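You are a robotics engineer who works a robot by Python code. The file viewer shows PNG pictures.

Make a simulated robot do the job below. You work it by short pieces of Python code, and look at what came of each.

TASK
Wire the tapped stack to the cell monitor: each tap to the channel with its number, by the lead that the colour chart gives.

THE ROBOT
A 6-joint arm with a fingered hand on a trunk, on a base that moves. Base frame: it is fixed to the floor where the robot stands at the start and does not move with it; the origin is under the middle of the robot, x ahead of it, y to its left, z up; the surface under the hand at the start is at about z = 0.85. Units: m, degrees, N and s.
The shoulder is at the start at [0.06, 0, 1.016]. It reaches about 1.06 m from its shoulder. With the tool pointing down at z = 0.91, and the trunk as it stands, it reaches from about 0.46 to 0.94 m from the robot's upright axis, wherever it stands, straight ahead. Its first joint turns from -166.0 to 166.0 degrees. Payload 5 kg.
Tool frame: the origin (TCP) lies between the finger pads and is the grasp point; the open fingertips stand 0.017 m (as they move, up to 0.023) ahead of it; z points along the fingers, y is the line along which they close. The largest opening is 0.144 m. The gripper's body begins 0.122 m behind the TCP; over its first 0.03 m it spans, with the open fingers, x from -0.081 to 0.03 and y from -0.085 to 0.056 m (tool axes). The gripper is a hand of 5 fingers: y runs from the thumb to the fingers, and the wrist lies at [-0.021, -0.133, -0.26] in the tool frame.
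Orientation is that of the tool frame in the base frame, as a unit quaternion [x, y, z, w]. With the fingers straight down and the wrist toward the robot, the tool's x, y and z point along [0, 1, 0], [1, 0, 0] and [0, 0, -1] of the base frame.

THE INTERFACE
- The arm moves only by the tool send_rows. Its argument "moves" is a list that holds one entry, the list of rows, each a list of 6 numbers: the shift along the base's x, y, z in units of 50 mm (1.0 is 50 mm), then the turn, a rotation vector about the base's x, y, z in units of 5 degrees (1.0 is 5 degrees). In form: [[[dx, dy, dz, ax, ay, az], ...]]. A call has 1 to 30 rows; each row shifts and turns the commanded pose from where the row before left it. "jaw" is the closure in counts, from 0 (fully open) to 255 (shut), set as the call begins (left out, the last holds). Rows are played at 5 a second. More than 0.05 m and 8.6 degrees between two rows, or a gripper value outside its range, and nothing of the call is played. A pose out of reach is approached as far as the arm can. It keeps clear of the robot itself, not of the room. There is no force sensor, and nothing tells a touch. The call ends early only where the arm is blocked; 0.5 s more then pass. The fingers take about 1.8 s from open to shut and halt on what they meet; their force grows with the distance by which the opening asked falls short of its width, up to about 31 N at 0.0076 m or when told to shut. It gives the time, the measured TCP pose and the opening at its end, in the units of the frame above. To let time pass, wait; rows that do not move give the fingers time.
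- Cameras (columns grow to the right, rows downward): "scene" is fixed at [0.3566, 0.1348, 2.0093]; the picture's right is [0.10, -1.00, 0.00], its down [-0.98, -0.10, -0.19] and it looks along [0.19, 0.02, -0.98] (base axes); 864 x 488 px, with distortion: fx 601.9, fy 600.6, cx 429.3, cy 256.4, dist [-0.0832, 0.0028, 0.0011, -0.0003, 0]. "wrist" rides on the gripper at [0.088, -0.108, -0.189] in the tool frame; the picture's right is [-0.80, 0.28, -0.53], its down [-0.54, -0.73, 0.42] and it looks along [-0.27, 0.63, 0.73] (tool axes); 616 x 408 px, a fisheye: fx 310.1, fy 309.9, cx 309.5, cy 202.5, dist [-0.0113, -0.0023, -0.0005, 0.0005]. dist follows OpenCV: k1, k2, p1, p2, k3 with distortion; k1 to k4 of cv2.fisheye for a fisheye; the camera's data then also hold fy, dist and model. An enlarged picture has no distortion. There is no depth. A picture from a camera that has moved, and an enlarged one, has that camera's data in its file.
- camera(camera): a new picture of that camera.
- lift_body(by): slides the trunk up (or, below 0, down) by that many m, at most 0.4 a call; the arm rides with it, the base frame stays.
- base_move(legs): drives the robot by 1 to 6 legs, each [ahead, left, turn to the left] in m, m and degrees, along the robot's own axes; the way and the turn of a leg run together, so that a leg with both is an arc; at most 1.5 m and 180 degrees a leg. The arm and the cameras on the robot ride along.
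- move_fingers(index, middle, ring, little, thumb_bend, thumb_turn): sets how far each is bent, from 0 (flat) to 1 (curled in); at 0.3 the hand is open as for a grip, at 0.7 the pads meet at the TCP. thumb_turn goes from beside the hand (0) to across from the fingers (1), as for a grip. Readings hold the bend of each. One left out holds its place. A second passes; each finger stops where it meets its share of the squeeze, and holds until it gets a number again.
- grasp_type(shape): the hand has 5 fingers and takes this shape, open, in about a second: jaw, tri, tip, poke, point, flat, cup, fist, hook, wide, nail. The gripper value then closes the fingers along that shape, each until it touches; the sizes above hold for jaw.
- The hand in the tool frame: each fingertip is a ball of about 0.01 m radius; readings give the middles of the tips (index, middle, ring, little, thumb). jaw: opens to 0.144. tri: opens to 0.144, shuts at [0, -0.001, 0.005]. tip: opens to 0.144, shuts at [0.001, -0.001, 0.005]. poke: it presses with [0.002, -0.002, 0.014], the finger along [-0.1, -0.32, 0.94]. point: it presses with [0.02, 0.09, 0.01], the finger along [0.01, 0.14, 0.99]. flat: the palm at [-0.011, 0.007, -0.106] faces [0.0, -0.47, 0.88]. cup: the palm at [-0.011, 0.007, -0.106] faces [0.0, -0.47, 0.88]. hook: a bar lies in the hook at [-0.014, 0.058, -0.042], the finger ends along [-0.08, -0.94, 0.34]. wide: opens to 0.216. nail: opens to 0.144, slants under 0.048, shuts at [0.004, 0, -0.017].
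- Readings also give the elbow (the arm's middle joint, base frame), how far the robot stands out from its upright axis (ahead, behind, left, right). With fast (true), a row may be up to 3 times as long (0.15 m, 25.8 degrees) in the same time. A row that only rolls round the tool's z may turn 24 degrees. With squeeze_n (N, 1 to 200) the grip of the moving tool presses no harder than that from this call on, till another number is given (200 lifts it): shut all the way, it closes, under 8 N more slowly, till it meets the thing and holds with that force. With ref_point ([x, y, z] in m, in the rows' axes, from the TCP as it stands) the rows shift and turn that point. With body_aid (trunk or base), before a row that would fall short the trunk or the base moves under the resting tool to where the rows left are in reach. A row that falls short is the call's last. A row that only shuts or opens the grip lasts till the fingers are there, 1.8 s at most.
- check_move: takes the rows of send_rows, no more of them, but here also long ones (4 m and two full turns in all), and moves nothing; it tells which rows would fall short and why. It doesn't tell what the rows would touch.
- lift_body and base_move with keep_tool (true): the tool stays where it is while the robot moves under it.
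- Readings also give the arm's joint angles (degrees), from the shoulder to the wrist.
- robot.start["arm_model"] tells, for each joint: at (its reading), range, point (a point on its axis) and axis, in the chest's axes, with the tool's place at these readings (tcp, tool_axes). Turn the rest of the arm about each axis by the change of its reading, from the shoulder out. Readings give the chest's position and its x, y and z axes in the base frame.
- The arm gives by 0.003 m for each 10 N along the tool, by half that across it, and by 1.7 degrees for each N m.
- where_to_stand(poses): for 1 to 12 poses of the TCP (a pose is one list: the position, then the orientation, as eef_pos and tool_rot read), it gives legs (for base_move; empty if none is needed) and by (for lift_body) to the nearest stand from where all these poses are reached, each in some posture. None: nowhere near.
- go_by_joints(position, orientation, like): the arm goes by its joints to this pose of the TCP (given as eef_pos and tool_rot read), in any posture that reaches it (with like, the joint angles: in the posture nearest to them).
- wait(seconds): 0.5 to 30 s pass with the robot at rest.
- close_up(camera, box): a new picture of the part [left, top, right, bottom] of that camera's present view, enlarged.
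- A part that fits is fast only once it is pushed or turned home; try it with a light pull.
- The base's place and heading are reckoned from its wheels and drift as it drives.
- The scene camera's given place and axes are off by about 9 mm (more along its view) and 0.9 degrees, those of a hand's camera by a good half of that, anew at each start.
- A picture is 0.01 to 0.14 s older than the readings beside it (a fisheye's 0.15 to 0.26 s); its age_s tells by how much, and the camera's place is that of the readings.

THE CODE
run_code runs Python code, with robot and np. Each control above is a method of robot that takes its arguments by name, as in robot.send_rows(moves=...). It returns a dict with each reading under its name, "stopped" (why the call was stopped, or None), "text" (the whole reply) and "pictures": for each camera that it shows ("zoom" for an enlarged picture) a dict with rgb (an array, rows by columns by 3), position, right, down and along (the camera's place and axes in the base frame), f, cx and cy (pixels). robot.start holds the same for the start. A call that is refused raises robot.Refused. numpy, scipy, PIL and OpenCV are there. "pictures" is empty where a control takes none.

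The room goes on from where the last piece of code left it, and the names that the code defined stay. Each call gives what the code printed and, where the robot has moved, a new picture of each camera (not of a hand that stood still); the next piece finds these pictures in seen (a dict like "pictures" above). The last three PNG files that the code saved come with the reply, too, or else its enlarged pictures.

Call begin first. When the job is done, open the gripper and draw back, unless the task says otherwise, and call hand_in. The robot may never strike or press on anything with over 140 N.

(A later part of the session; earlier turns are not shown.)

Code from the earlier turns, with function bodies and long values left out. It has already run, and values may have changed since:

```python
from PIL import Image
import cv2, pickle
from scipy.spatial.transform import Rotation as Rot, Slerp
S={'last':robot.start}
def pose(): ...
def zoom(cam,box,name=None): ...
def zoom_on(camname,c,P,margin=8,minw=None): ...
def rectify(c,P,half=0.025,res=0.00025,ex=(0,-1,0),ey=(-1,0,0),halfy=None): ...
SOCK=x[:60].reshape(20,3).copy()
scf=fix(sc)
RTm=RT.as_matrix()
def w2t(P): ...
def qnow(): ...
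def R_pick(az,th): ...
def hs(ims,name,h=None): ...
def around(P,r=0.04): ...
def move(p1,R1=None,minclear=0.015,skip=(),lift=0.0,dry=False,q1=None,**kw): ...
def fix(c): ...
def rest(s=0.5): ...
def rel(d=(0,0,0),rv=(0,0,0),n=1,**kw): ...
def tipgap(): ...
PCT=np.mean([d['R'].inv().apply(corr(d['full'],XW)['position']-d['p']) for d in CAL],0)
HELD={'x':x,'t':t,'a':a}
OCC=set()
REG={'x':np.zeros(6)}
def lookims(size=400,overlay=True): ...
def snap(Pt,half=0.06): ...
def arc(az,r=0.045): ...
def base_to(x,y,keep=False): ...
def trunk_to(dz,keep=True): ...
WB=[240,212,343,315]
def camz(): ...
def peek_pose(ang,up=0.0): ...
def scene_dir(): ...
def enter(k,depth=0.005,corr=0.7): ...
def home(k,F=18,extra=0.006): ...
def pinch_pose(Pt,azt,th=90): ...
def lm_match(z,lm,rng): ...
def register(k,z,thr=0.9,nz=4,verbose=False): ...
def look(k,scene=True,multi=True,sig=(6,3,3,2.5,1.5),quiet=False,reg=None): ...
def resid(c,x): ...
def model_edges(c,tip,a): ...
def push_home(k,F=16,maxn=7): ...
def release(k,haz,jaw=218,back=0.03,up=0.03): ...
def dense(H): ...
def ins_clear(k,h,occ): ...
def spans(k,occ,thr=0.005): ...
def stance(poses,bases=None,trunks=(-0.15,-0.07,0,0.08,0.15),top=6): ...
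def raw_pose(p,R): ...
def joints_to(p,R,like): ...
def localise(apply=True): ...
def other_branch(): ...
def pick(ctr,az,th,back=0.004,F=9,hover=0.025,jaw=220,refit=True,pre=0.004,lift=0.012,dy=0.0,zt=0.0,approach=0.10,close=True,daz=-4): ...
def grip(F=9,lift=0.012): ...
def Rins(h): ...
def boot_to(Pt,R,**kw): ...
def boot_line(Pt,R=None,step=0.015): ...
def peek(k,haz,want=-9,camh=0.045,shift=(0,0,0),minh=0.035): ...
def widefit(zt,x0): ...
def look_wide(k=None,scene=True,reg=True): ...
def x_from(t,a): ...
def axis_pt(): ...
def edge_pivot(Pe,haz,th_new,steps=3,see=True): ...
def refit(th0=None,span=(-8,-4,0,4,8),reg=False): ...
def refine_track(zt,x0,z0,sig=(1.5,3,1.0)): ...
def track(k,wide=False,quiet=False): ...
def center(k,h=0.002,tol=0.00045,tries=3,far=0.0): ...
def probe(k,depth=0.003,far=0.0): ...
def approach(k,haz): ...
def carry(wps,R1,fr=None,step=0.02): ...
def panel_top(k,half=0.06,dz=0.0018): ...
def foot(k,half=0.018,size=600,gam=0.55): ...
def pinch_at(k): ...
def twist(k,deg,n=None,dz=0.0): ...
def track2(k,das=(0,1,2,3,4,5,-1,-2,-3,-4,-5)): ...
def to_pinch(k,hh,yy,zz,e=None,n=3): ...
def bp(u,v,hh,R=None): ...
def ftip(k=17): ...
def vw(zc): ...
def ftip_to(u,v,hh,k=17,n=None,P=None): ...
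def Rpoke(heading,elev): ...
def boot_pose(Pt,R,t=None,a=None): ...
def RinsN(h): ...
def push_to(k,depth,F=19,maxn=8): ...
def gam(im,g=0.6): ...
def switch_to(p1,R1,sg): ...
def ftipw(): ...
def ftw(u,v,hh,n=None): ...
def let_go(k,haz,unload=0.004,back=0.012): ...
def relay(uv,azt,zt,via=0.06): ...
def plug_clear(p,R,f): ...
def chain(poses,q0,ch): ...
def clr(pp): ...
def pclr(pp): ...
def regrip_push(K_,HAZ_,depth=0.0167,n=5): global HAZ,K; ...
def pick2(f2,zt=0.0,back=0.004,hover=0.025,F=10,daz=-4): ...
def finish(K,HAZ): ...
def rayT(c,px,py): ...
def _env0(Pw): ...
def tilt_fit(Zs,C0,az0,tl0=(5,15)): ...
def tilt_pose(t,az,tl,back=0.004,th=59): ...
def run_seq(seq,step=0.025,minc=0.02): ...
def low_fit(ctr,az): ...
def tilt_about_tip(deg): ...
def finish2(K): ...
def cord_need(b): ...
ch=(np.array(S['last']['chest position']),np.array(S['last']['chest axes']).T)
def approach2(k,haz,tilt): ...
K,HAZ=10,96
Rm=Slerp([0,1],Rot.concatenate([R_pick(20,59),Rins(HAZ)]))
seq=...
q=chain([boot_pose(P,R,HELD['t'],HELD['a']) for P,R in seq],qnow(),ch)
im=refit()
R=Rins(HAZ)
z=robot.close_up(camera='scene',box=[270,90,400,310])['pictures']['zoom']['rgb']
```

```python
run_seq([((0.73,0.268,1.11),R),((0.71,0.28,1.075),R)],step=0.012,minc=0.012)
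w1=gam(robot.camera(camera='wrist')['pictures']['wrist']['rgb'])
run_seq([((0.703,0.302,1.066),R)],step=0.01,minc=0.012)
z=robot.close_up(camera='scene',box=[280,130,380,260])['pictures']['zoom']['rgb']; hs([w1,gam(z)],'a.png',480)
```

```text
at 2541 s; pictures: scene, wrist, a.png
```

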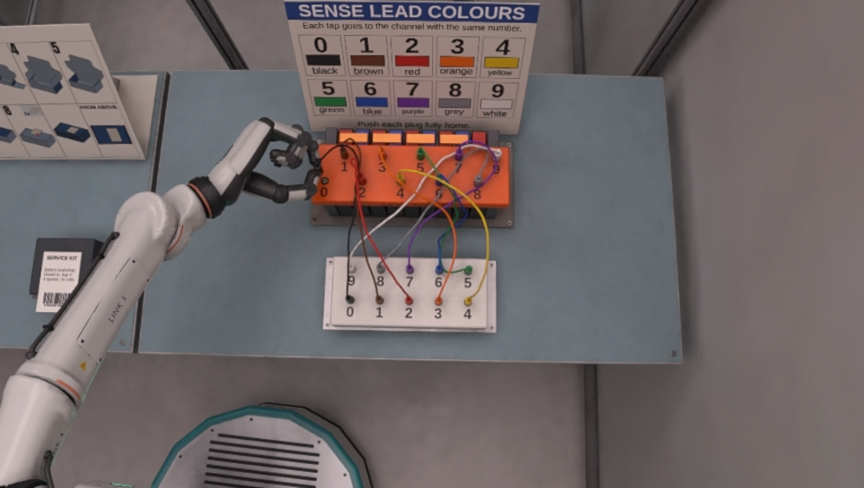

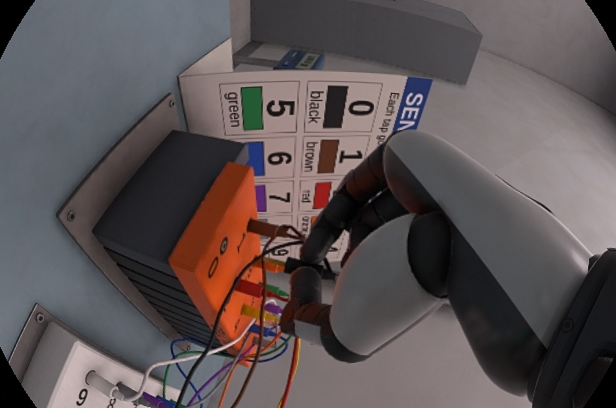

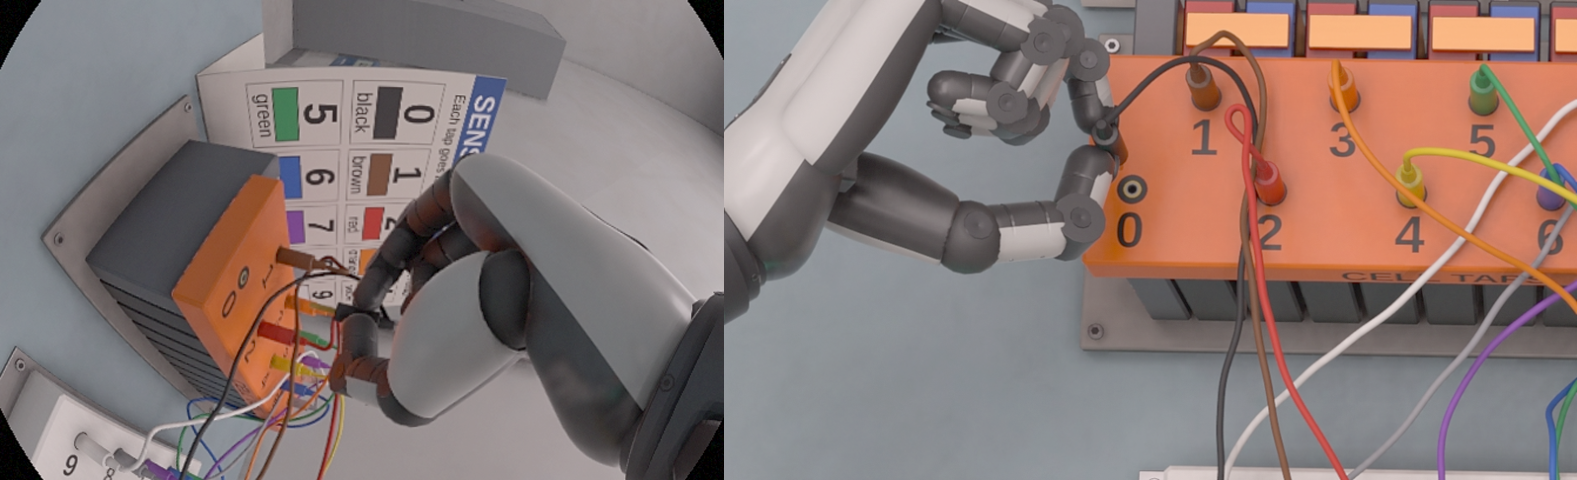

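```python
ims=peek(K,HAZ,want=-17,camh=0.035,minh=0.03); hs([gam(i) for i in ims]+[gam(lookims(360,False)[1])],'a.png',400); print(HELD['x'],qnow())
```

```text
peek ang -7 up 0 [-16.8 -17.1]
look lm [3] [0.32 0.44 0.13] d [-0.7  1.4 -0.1] held [60.5 -3.4 35.4  8.1 -2.7] [47. 39.] gap 26.1
[([60.5, -3.3, 35.4, 8.1, -2.7], 124), ([60.5, -3.4, 35.4, 8.1, -2.7], 124), ([61.1, -3.8, 35.3, 8.0, -2.7], 123), ([61.3, -3.9, 35.3, 8.1, -2.7], 121)]
[60.457  -3.3525 35.3708  8.0859 -2.662 ] [   1.6   27.6    0.    98.8 -119.6   49.8   39.6]
at 2543 s; pictures: scene, wrist, a.png
```

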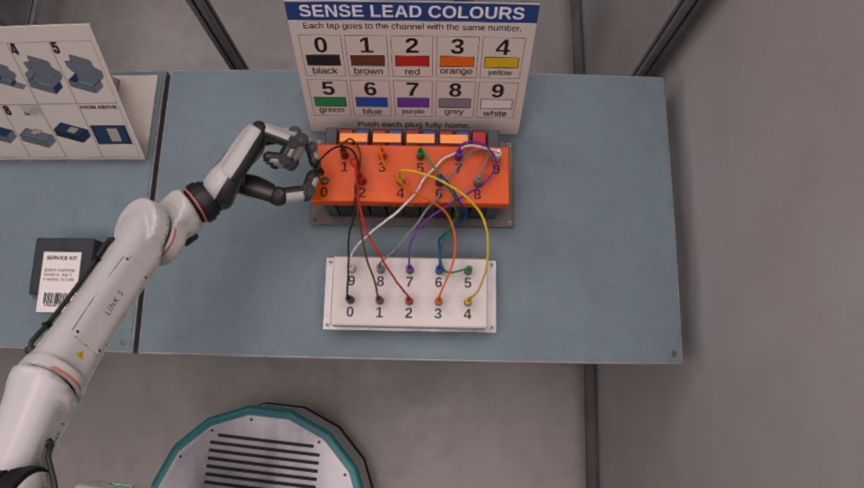

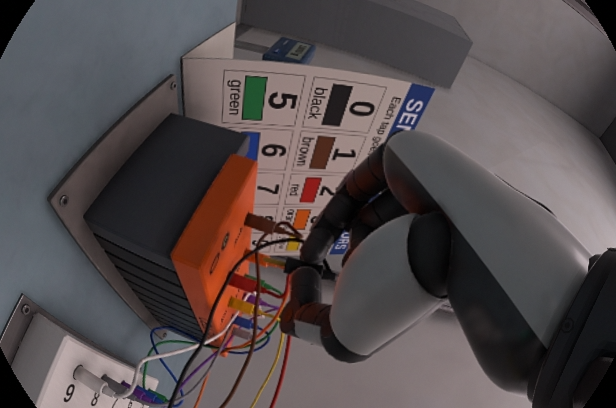

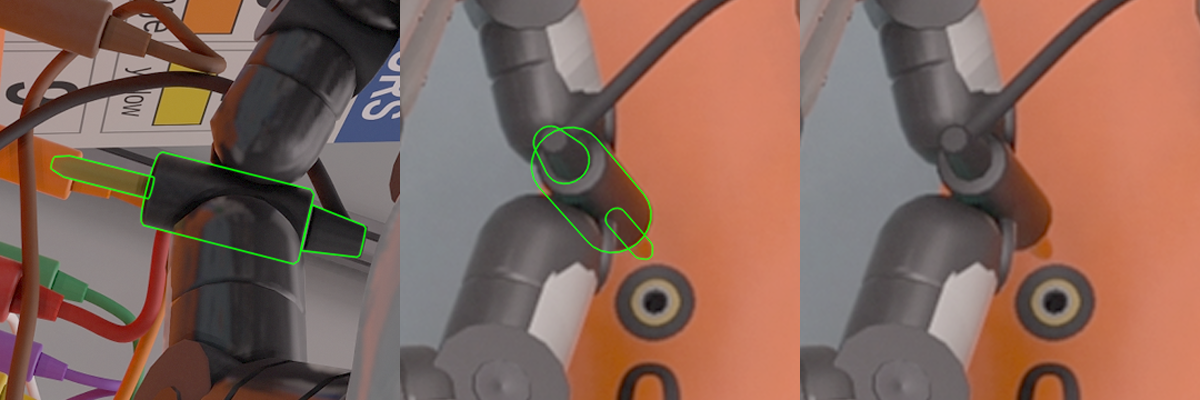

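```python
approach2(K,HAZ,0.5); print(center(K,tries=4)); z=robot.close_up(camera='scene',box=[300,150,350,200])['pictures']['zoom']['rgb']; hs([gam(lookims(360)[0]),foot(K,half=0.04),gam(z)],'a.png',360)
```

```text
track lm [3] 0.42 held [59.4 -3.8 35.6  8.1 -2.6] [42.] gap 26.1 | far,left,z [-0.4 -2.4 12.6] tilt [-0.6 -0.8]
track lm [1] 1.19 held [59.5 -3.8 35.5  8.1 -2.6] [45.] gap 26.1 | far,left,z [ 0.4 -1.6  3.7] tilt [-0.5 -0. ]
track lm [1] 1.22 held [59.7 -3.7 35.5  8.1 -2.6] [43.] gap 26.1 | far,left,z [-0.5  0.5  1.8] tilt [-0.5  0.2]
track lm [1] 1.15 held [59.7 -3.7 35.5  8.1 -2.6] [45.] gap 26.1 | far,left,z [ 1.7 -0.5  1.7] tilt [-0.4  0.2]
track lm [1] 1.17 held [59.6 -3.7 35.5  8.1 -2.6] [43.] gap 26.1 | far,left,z [-0.2  0.6  1.7] tilt [-0.5  0.1]
track lm [1] 1.13 held [61.5 -2.9 35.4  8.1 -2.3] [49.] gap 27.6 | far,left,z [-0.7  0.7  2.4] tilt [0.2 2. ]
False
at 2549 s; pictures: scene, wrist, a.png
```

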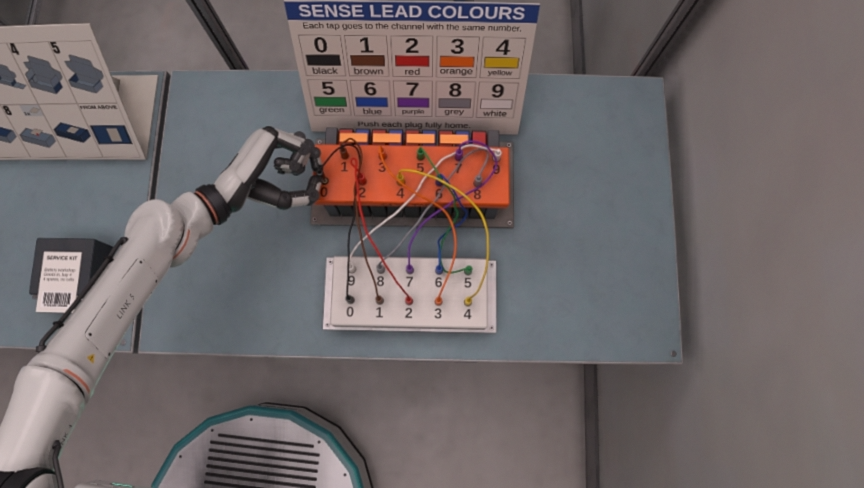

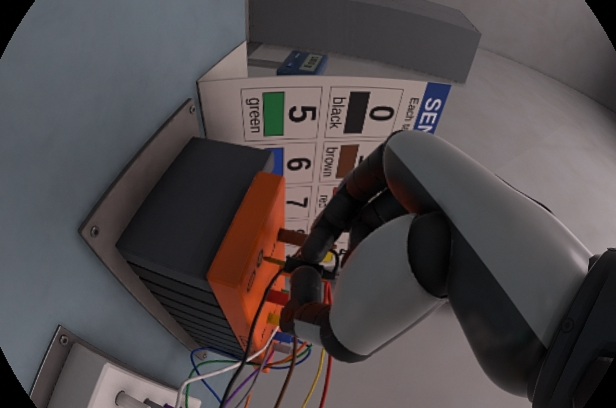

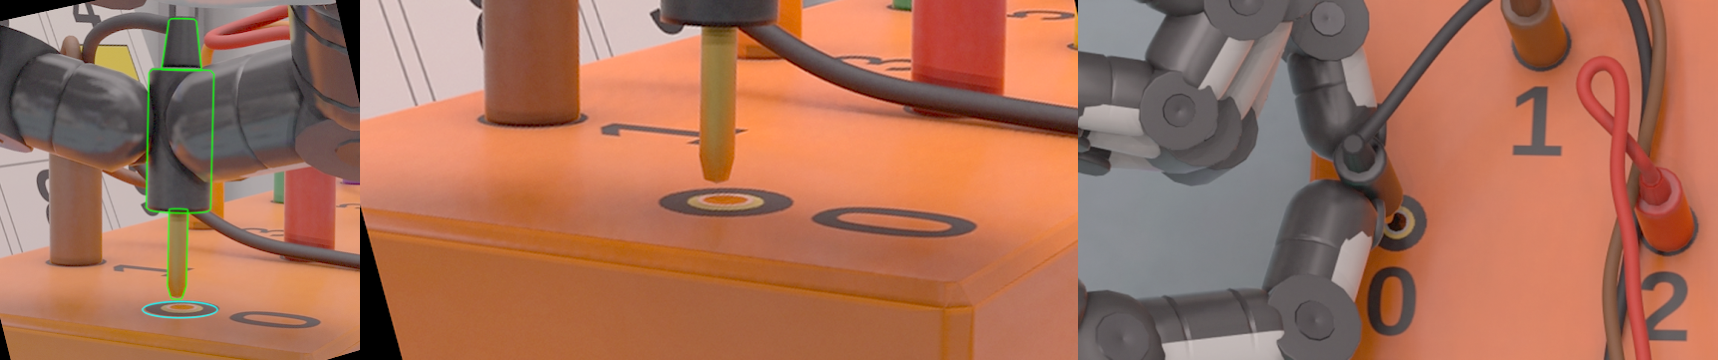

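```python
def top_sock(k,half=0.012,size=480):
    zs=fix(zoom_on('scene',scf,around(SOCK[k],0.02),3,120)); Pt=w2t(SOCK[k])
    im=rectify(zs,SOCK[k],half,2*half/size,-RTm[:,1],-RTm[:,0])[0].astype(float); im=im/np.percentile(im,99.5); im=np.ascontiguousarray((255*np.clip(im,0,1)**0.7).astype(np.uint8))
    return im
L=S['look']; print('v (far) in table axes',np.round(L['v']@RTm,2),'l',np.round(L['l']@RTm,2))
hs([top_sock(K),foot(K,half=0.012,size=720)],'a.png',480)
```

```text
v (far) in table axes [ 0.48 -0.88  0.  ] l [0.88 0.48 0.  ]
at 2549 s; pictures: a.png
```

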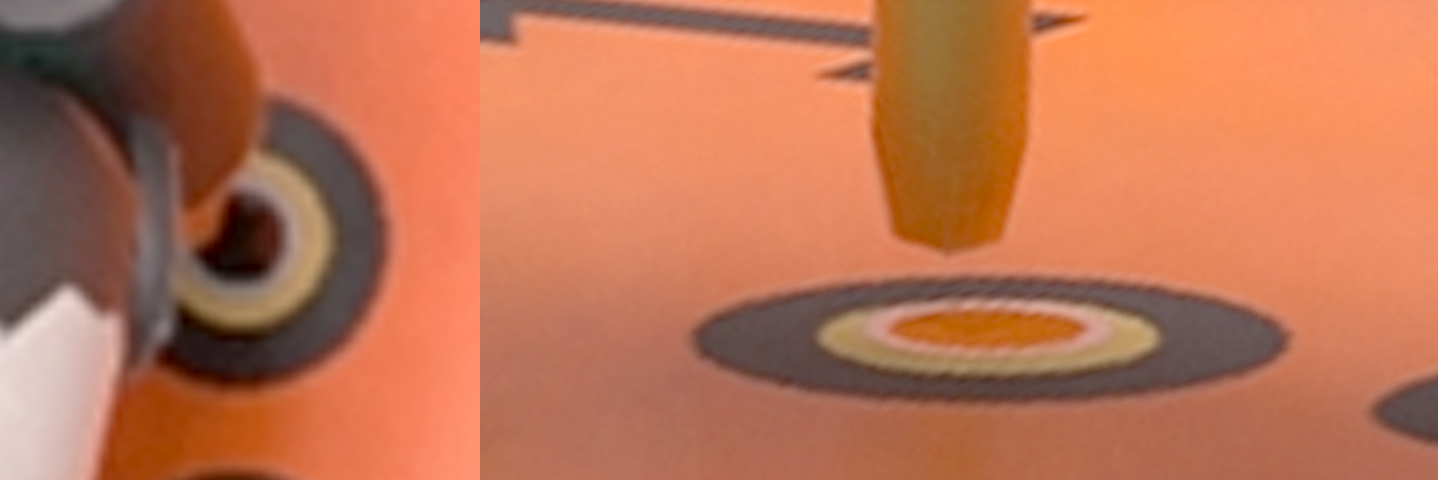

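```python
rel(RTm@np.array([-0.00025,-0.0019,0])); rest()
hs([top_sock(K),foot(K,half=0.012,size=720)],'a.png',480)
```

```text
at 2550 s; pictures: scene, wrist, a.png
```

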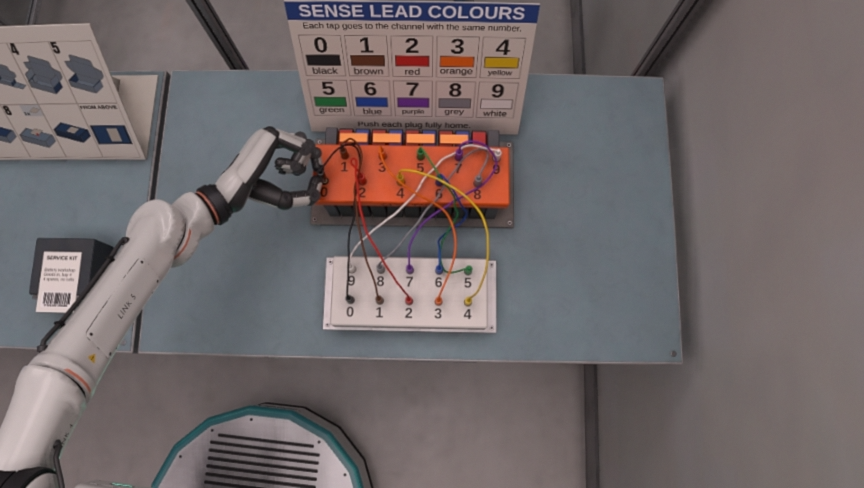

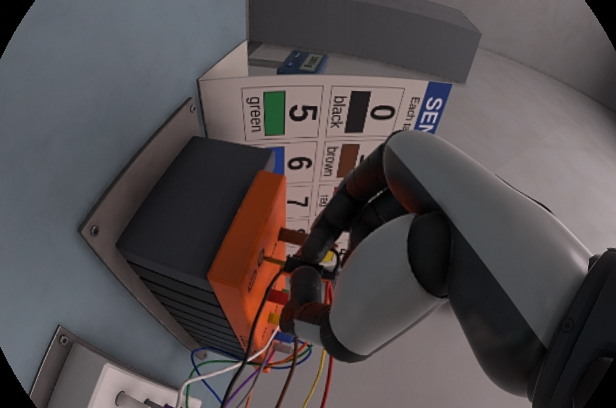

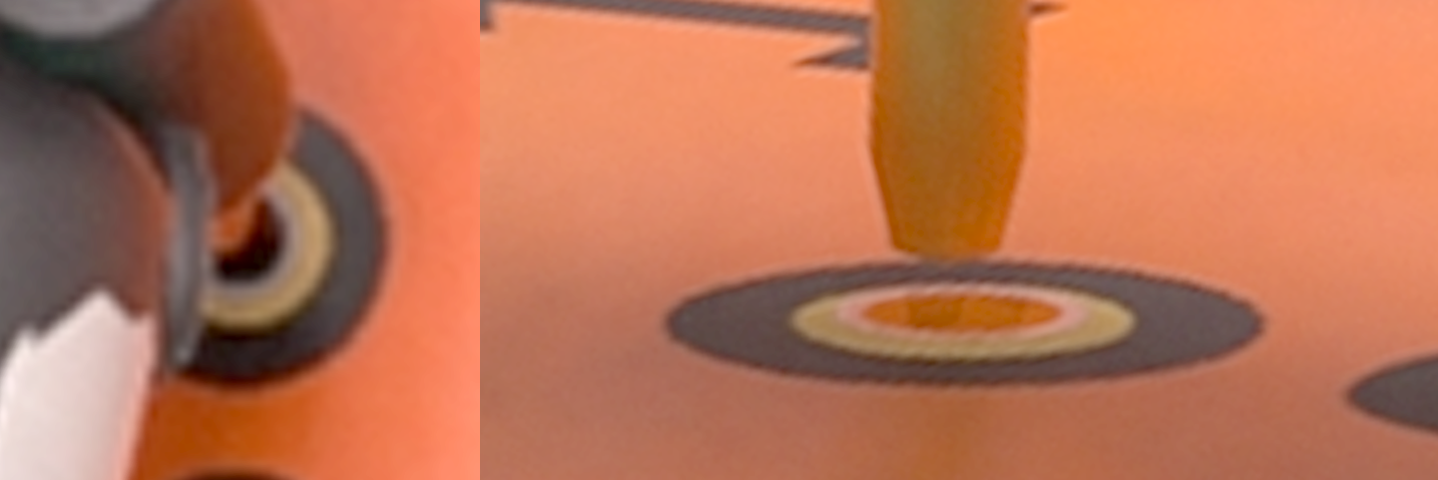

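```python
rel(RTm@np.array([-0.0002,-0.0005,-0.0005])); rest(); i0=foot(K,half=0.012,size=480)
rel([0,0,-0.0045],n=3); rest(); track(K,True)
hs([i0,foot(K,half=0.03)],'a.png',330)
```

```text
track lm [1] 1.15 held [61.9 -2.7 35.4  8.1 -2.3] [48.] gap 27.6 | far,left,z [ 0.3 -0.3 -3.3] tilt [0.3 2.5]
at 2553 s; pictures: scene, wrist, a.png
```

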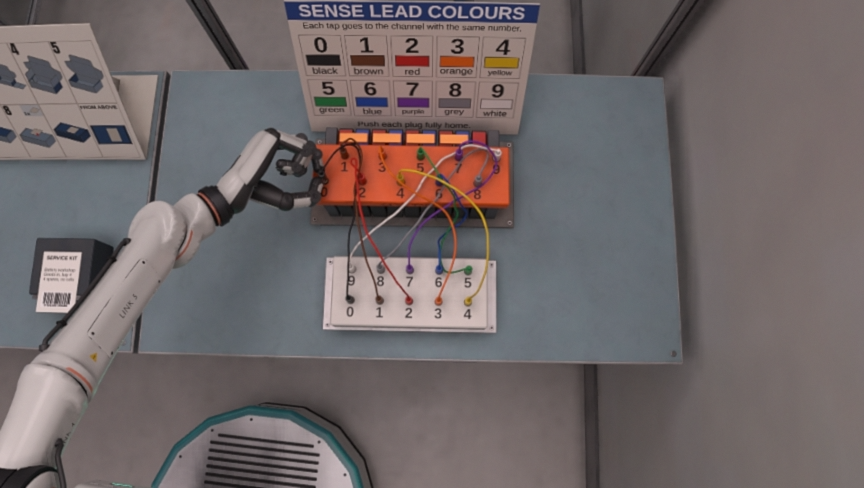

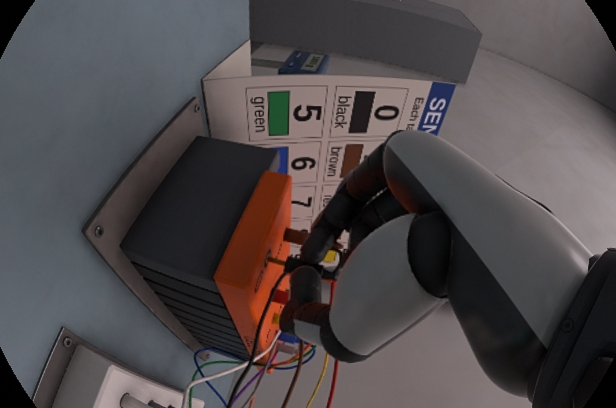

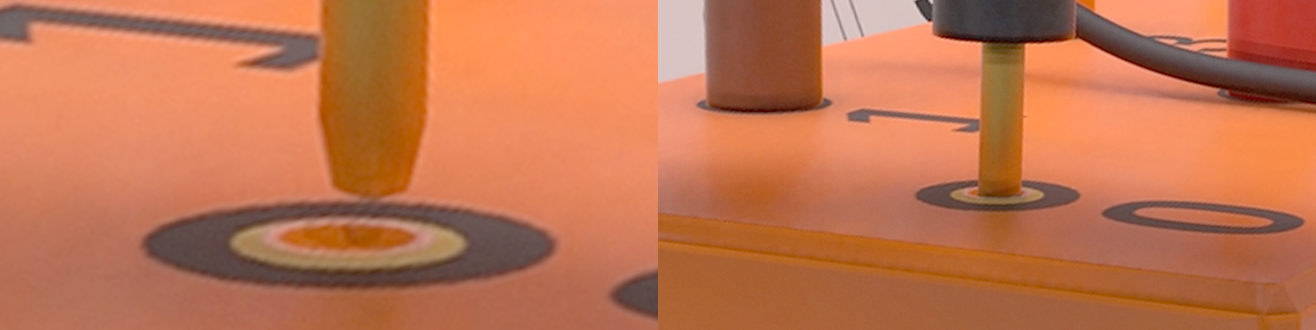

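```python
a=S['look']['a']; rel([a[0]*0.028,a[1]*0.028,-0.002],n=2); rest(); track(K,True)
z=push_to(K,0.0168,maxn=10); ims=[foot(K,half=0.03)]
if z<-0.0168: rel([0,0,-0.003],n=2); rest(); track(K,True); ims.append(foot(K,half=0.03))
hs(ims,'a.png',330)
```

```text
track lm [1] 1.25 held [60.7 -3.2 35.2  8.1 -2.3] [46.] gap 27.6 | far,left,z [-0.7 -0.2 -4.7] tilt [-0.   1.2]
track lm [1] 1.14 held [60.5 -3.3 35.   8.1 -2.1] [42.] gap 26.1 | far,left,z [ 0.2 -0.5 -9. ] tilt [-0.2  1. ]
track lm [1] 1.13 held [59.2 -3.9 35.1  8.1 -2. ] [33.] gap 25.7 | far,left,z [ -0.2  -0.3 -10.9] tilt [-0.6 -0.3]
track lm [1] 1.14 held [59.  -4.  35.2  8.1 -1.9] [34.] gap 26.4 | far,left,z [  2.   -0.5 -12. ] tilt [-0.7 -0.6]
track lm [1] 1.26 held [58.6 -4.2 34.6  8.1 -1.9] [33.] gap 25.1 | far,left,z [  1.3  -0.4 -13. ] tilt [-0.8 -1. ]
track lm [1] 1.15 held [58.7 -4.2 34.1  8.1 -1.9] [31.] gap 25.1 | far,left,z [  1.7  -0.3 -13.9] tilt [-0.4 -0.9]
track lm [] 1.2 held [59.  -4.  34.3  8.1 -2. ] [23.] gap 25.1 | far,left,z [  1.4   0.1 -18.1] tilt [-0.4 -0.7]
track lm [] 1.2 held [59.1 -3.9 34.2  8.1 -2. ] [21.] gap 25.1 | far,left,z [  1.7   0.2 -17.9] tilt [-0.2 -0.5]
at 2563 s; pictures: scene, wrist, a.png
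```

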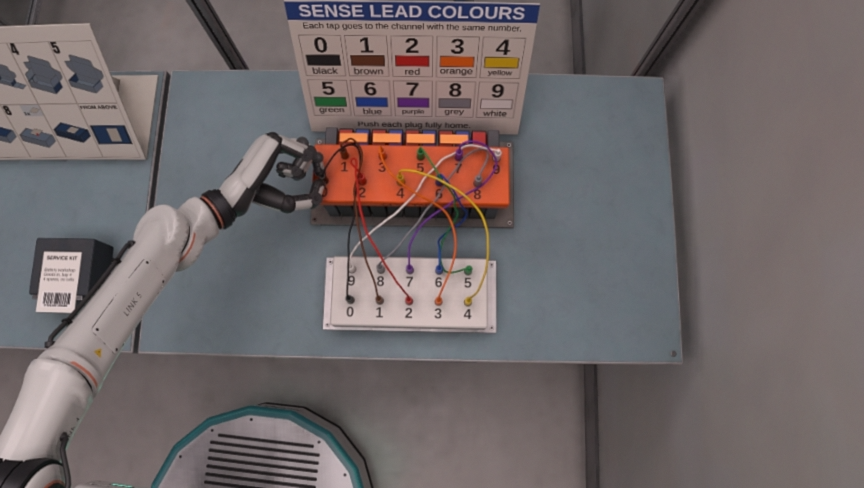

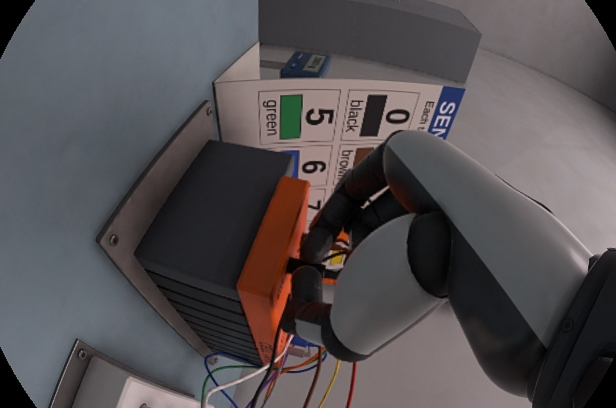

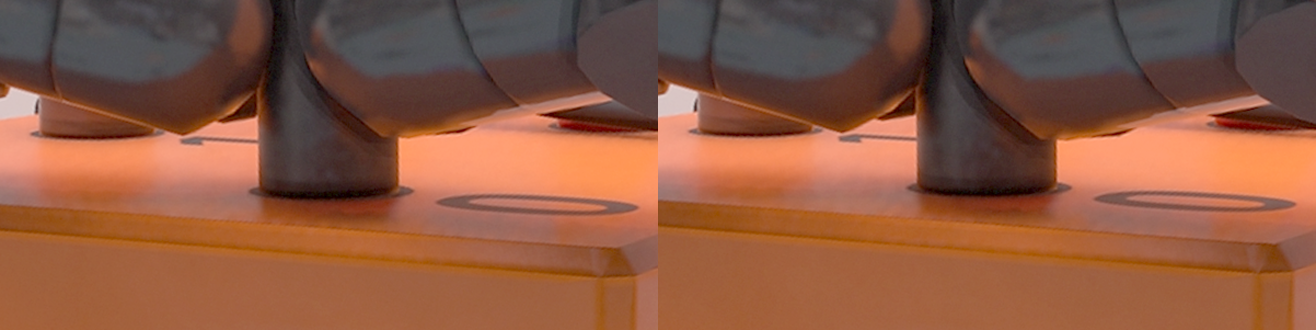

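```python
rel([0,0,-0.0025],n=2); rest(); track(K,True)
ims=let_go(K,HAZ,unload=0.006,back=0.016); hs([ims[0],gam(ims[1])],'a.png',300); print(OCC)
```

```text
track lm [] 1.2 held [59.1 -4.  33.9  8.1 -1.9] [20.] gap 25.1 | far,left,z [  1.9   0.2 -17.8] tilt [-0.1 -0.6]
seat view 10 [2, 2] [-1.5 -0.   0.7]
{0, 1, 2, 3, 4, 5, 6, 7, 8, 9, 10, 11, 12, 13, 14, 15, 16, 17, 18, 19}
at 2569 s; pictures: scene, wrist, a.png
```

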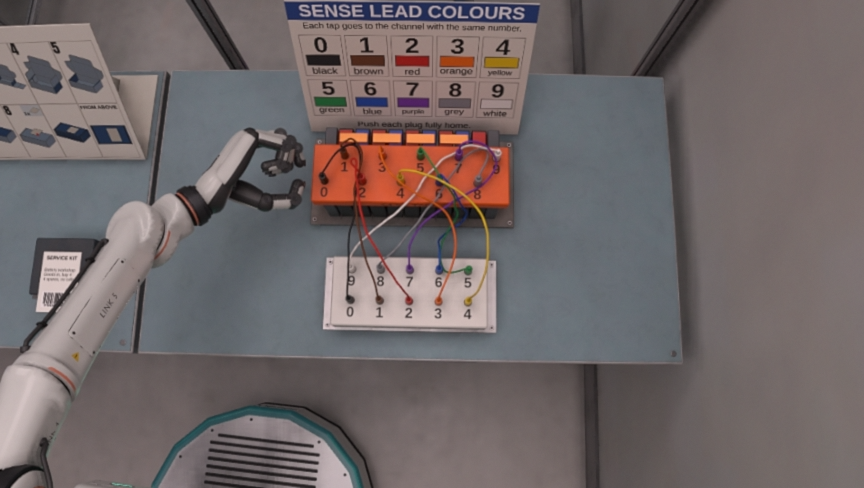

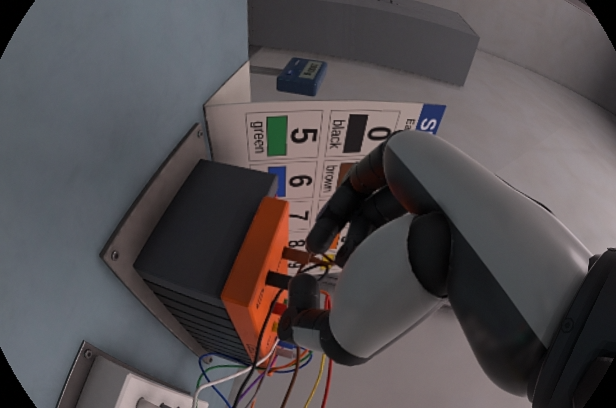

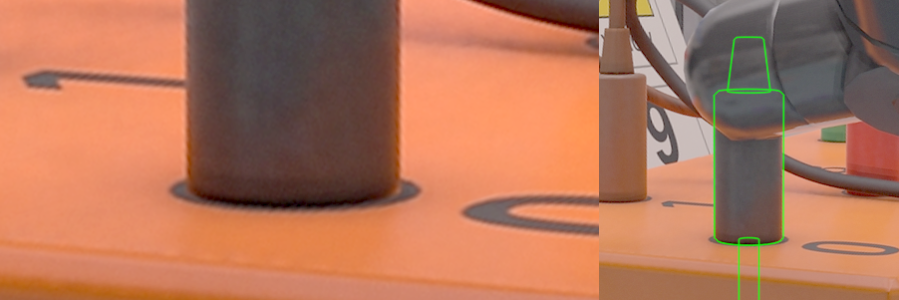

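```python
rel([-0.005,0.03,0.04],n=3); rest()
def tile(ks,name,half=0.014,size=300):
    ims=[]
    for k in ks:
        im=np.ascontiguousarray(foot(k,half=half,size=size)); cv2.putText(im,('tap %d'%(k-10)) if k>=10 else 'ch %d'%k,(4,16),0,0.55,(0,255,0),2); ims.append(im)
    rows=[np.hstack(ims[i:i+5]) for i in range(0,len(ims),5)]
    Image.fromarray(np.vstack(rows)).save(name)
p,R=boot_pose((0.68,0.39,1.11),Rins(104),HELD['t'],HELD['a']); print(move(p,R,dry=True)); move(p,R); rest()
REG['x']=np.zeros(6); print(register(None,fix(zoom('wrist',WB)))[1:], w2t(p+R.apply(PCT)))
tile(range(10,20),'a.png')
```

```text
{'n': 2, 'clear': (0.085, 'plug10', 0), 'margin': 39.8, 'q6': 39.2, 'end': [-3, 14, 107, -108, 39, 38]}
([2, 2], array([-0.0003,  0.0006,  0.0003, -0.0008,  0.    , -0.0023])) [0.5397 0.5771 1.1016]
at 2572 s; pictures: scene, wrist, a.png
```

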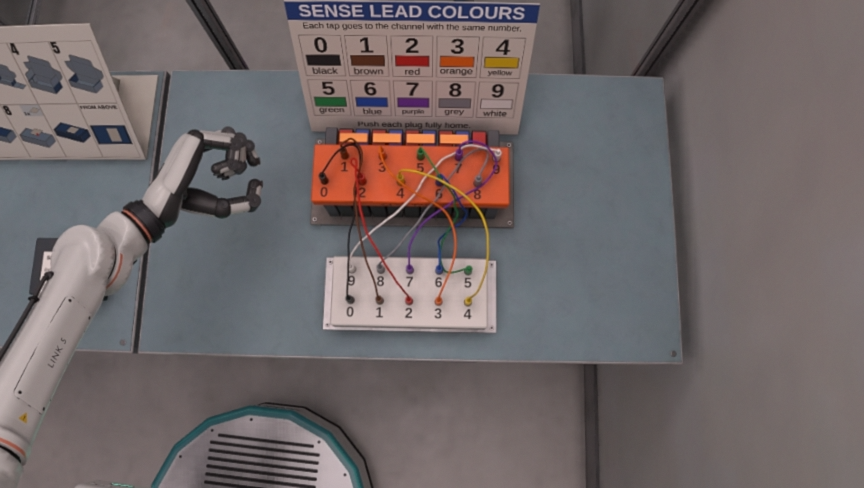

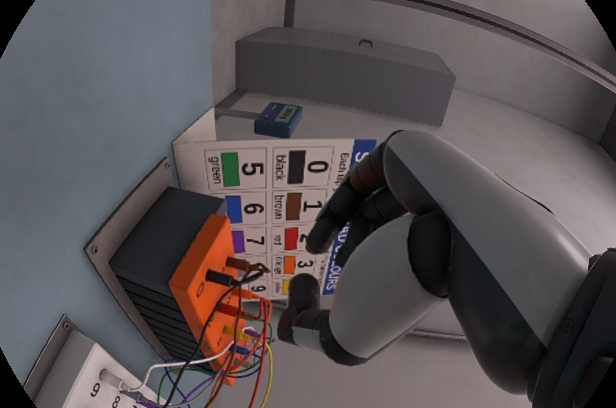

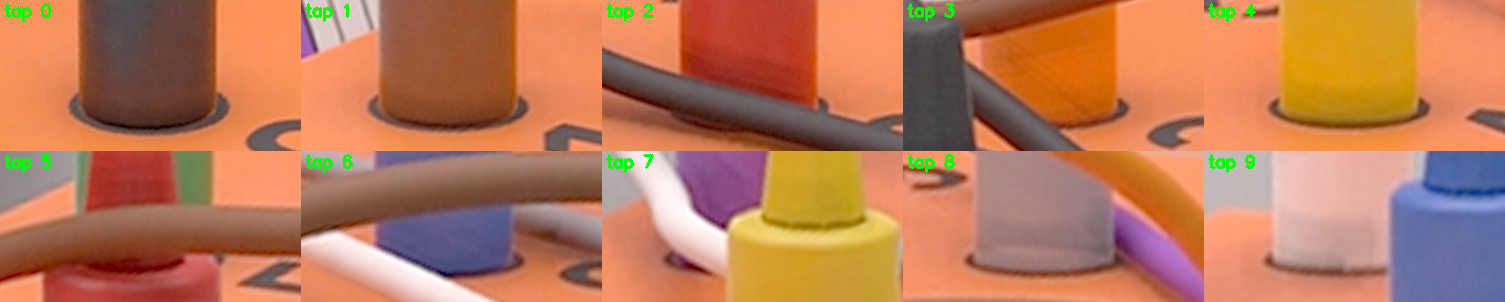

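```python
tile(range(10),'b.png')
r=robot.camera(camera='scene')
from PIL import Image
Image.fromarray(r['pictures']['scene']['rgb']).save('s.png')
r=robot.camera(camera='wrist')
Image.fromarray(r['pictures']['wrist']['rgb']).save('w.png')
print(r['text'])
```

```text
taken
at 2572 s; pictures: b.png, s.png, w.png
```

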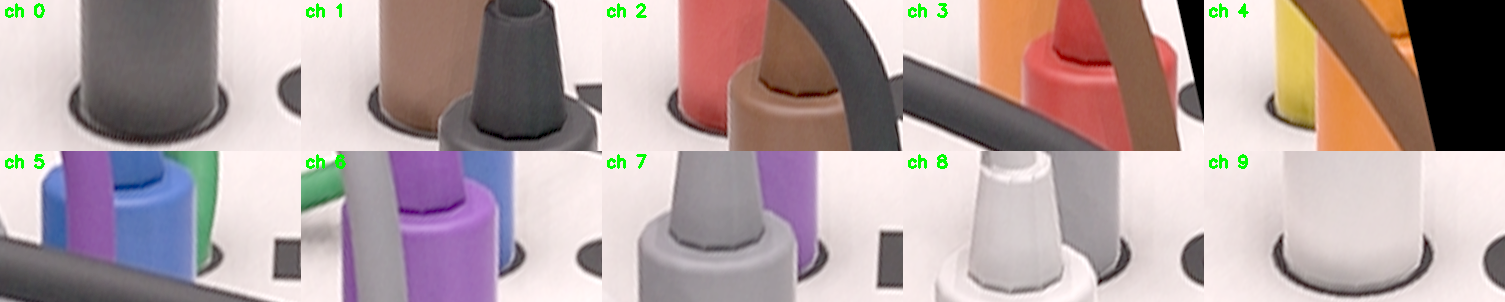

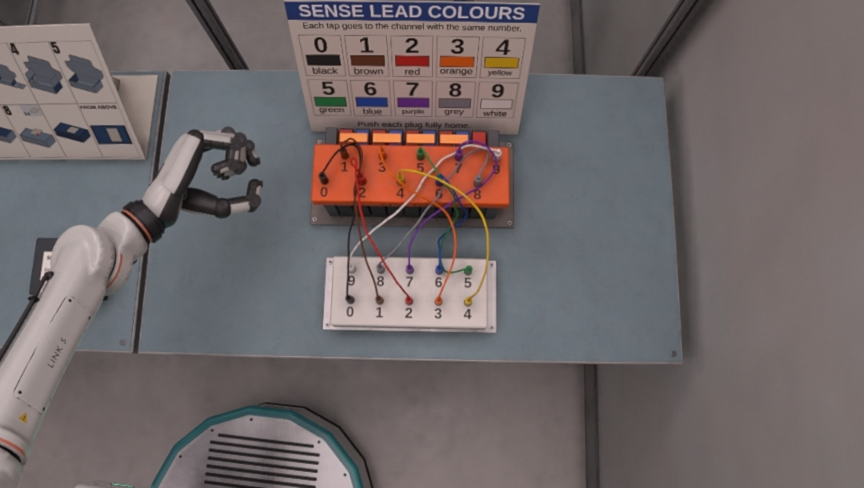

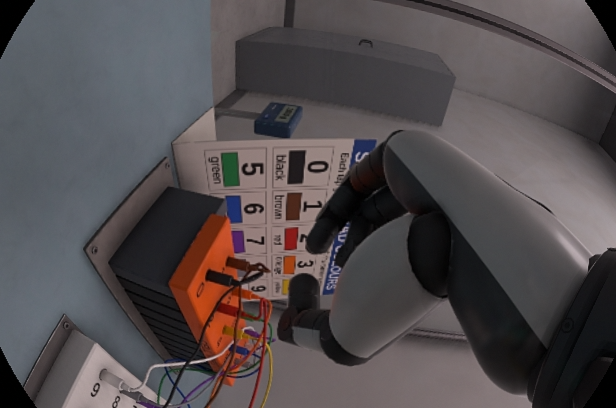

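```python
p0,R0=pose()
print(p0, w2t(p0))
try:
    print(move(p0+np.array([-0.07,0,0.04]),R0,dry=True))
    r=move(p0+np.array([-0.07,0,0.04]),R0)
except Exception as e: print(e)
tile(range(10,20),'a.png'); tile(range(10),'b.png')
z=robot.close_up(camera='scene',box=[290,120,540,345])
Image.fromarray(z['pictures']['zoom']['rgb']).save('s.png')
print(pose()[0])
```

```text
[0.649  0.4329 1.0806] [0.6808 0.381  1.0806]
{'n': 4, 'clear': (0.1144, 'plug10', 0), 'margin': 29.0, 'q6': 38.9, 'end': [-3, 1, 118, -104, 39, 33]}
[0.5807 0.435  1.1236]
at 2573 s; pictures: scene, wrist, a.png, b.png, s.png
```

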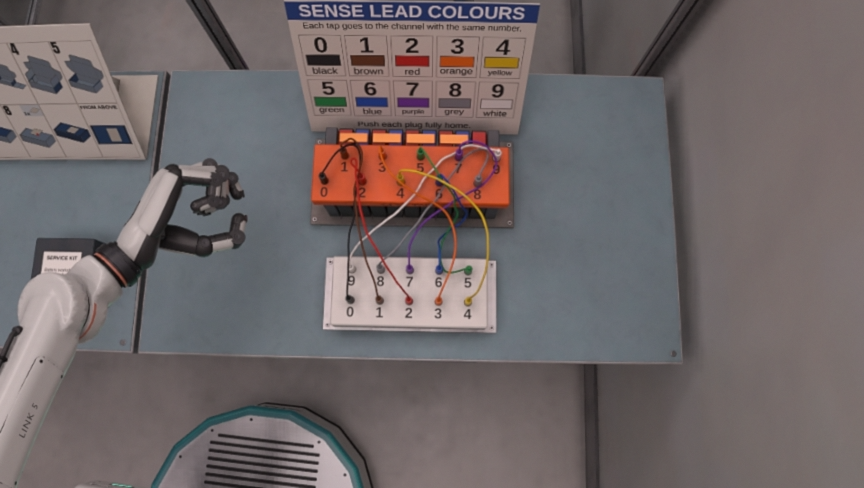

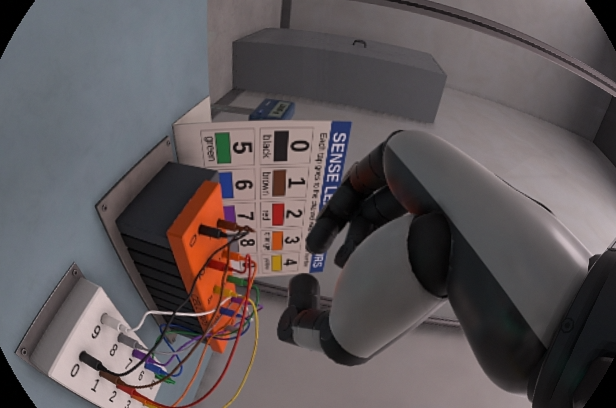

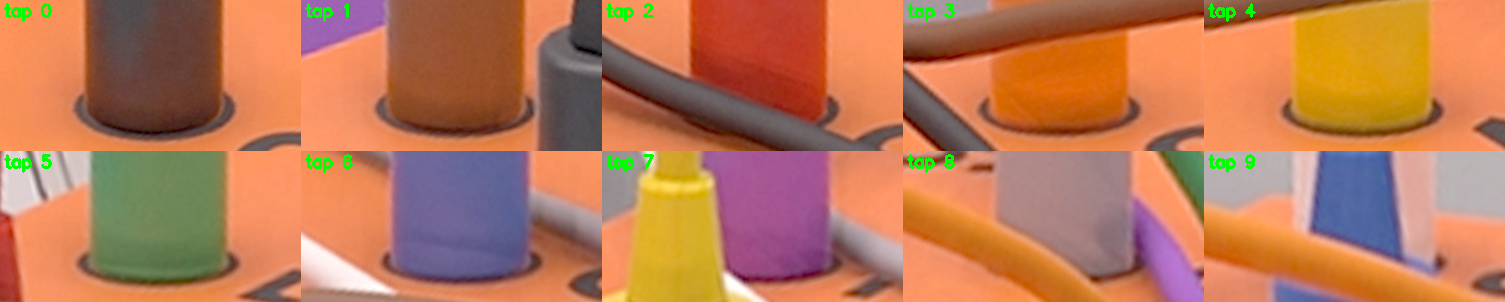

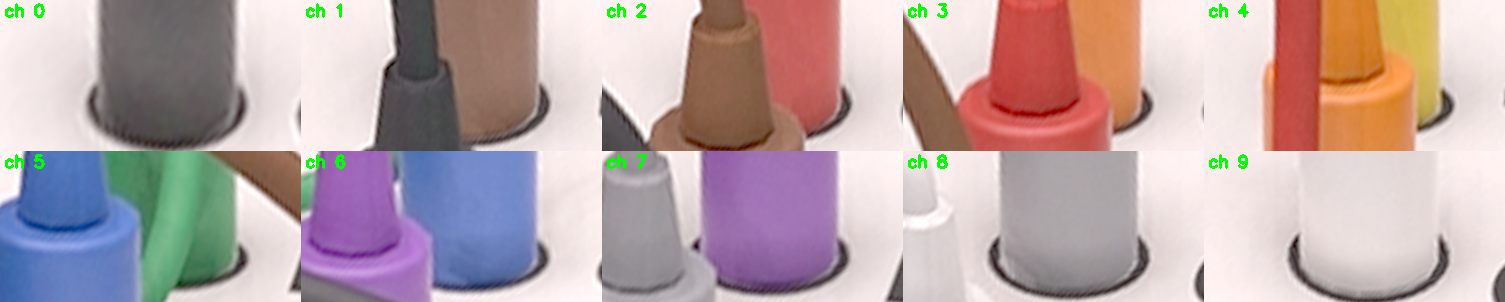

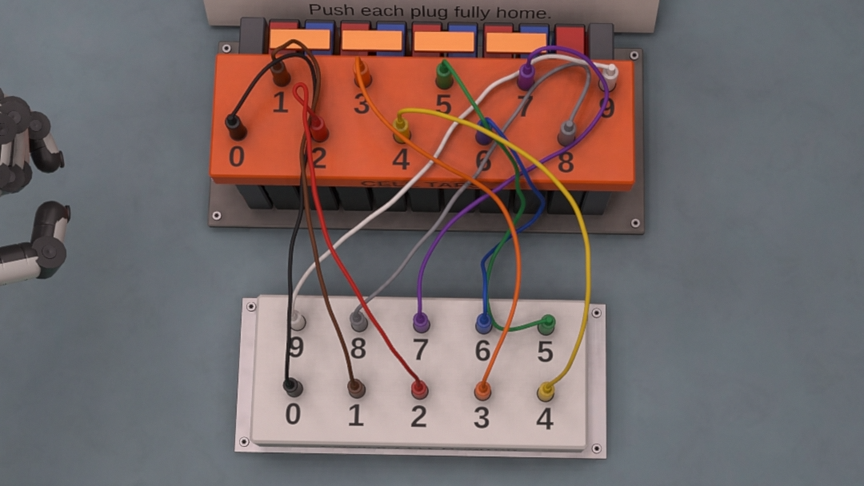

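```python
p0,R0=pose()
tgt=np.array([0.53,0.52,1.26])
print(move(tgt,R0,dry=True))
r=move(tgt,R0)
r=rel(jaw=0)
r=robot.wait(seconds=3)
print(r['text'])
z=robot.close_up(camera='scene',box=[290,120,540,345])
Image.fromarray(z['pictures']['zoom']['rgb']).save('s.png')
```

```text
{'n': 7, 'clear': (0.1801, 'plug10', 1), 'margin': 29.9, 'q6': 40.6, 'end': [-16, -10, 109, -84, 57, 1]}
t: 2583.4
eef_pos: [0.5174, 0.5331, 1.2594]
tool_rot: [0.544, 0.679, -0.276, 0.409]
gripper_width: 0.1351
shape: nail
bend: [0.3, 0.93, 0.95, 0.96, 0.26, 0.97]
fingertips: [[0.0007, 0.0813, 0.0039], [-0.0129, -0.005, -0.0669], [-0.0354, -0.0104, -0.0791], [-0.0527, -0.0117, -0.0872], [0.0, -0.0835, 0.003]]
joint angles: [-16.3, -10.1, 0.0, 108.9, -84.5, 57.5, 0.9]
elbow: [-0.0727, 0.583, 1.4274]
trunk travel left (down, up): [-0.481, 0.109]
robot x, y, heading: [-0.1115, 0.5859, 0.5]
stands out: [0.718, 0.319, 0.319, 0.319]
chest position: [-0.1087, 0.588, 1.0725]
chest axes: [[0.9999, 0.0132, -0.0006], [-0.0132, 0.9999, -0.0006], [0.0006, 0.0006, 1.0]]
at 2584 s; pictures: scene, wrist, s.png
```

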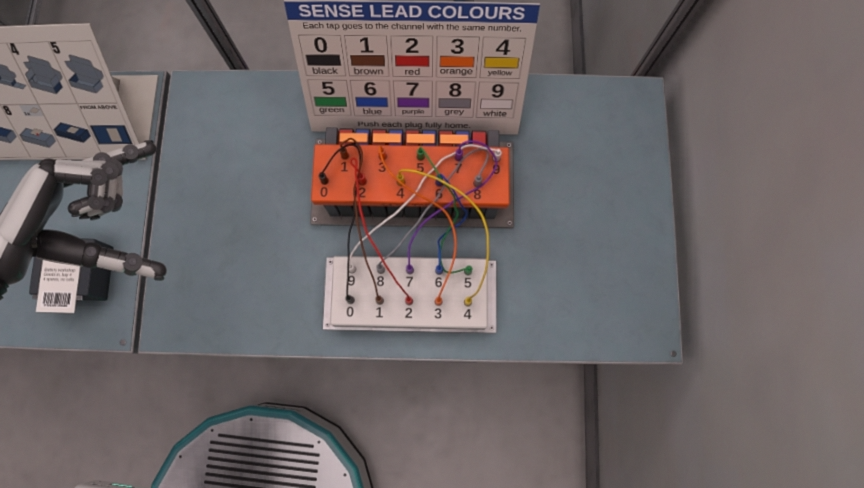

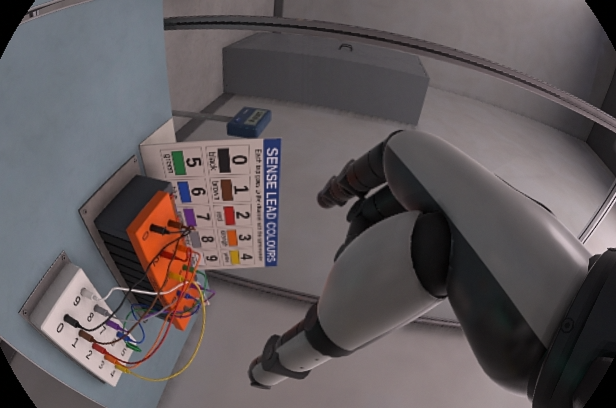

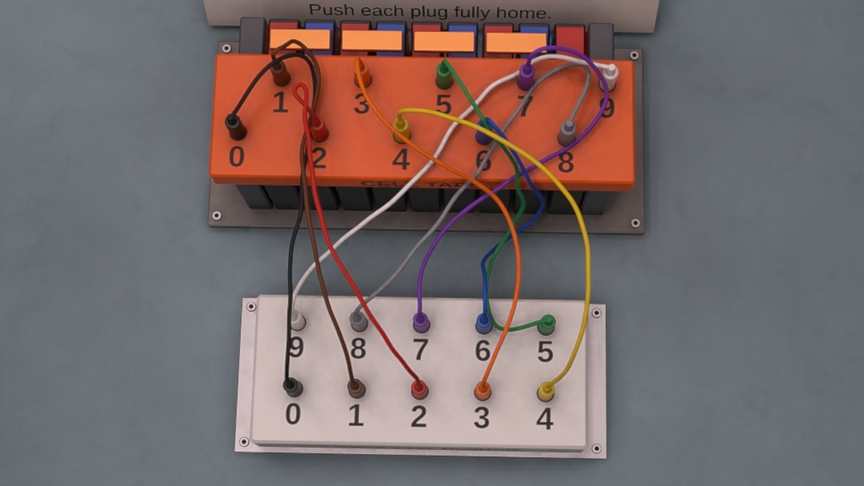

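Request:
hand_in()

```text
Handed in.
```

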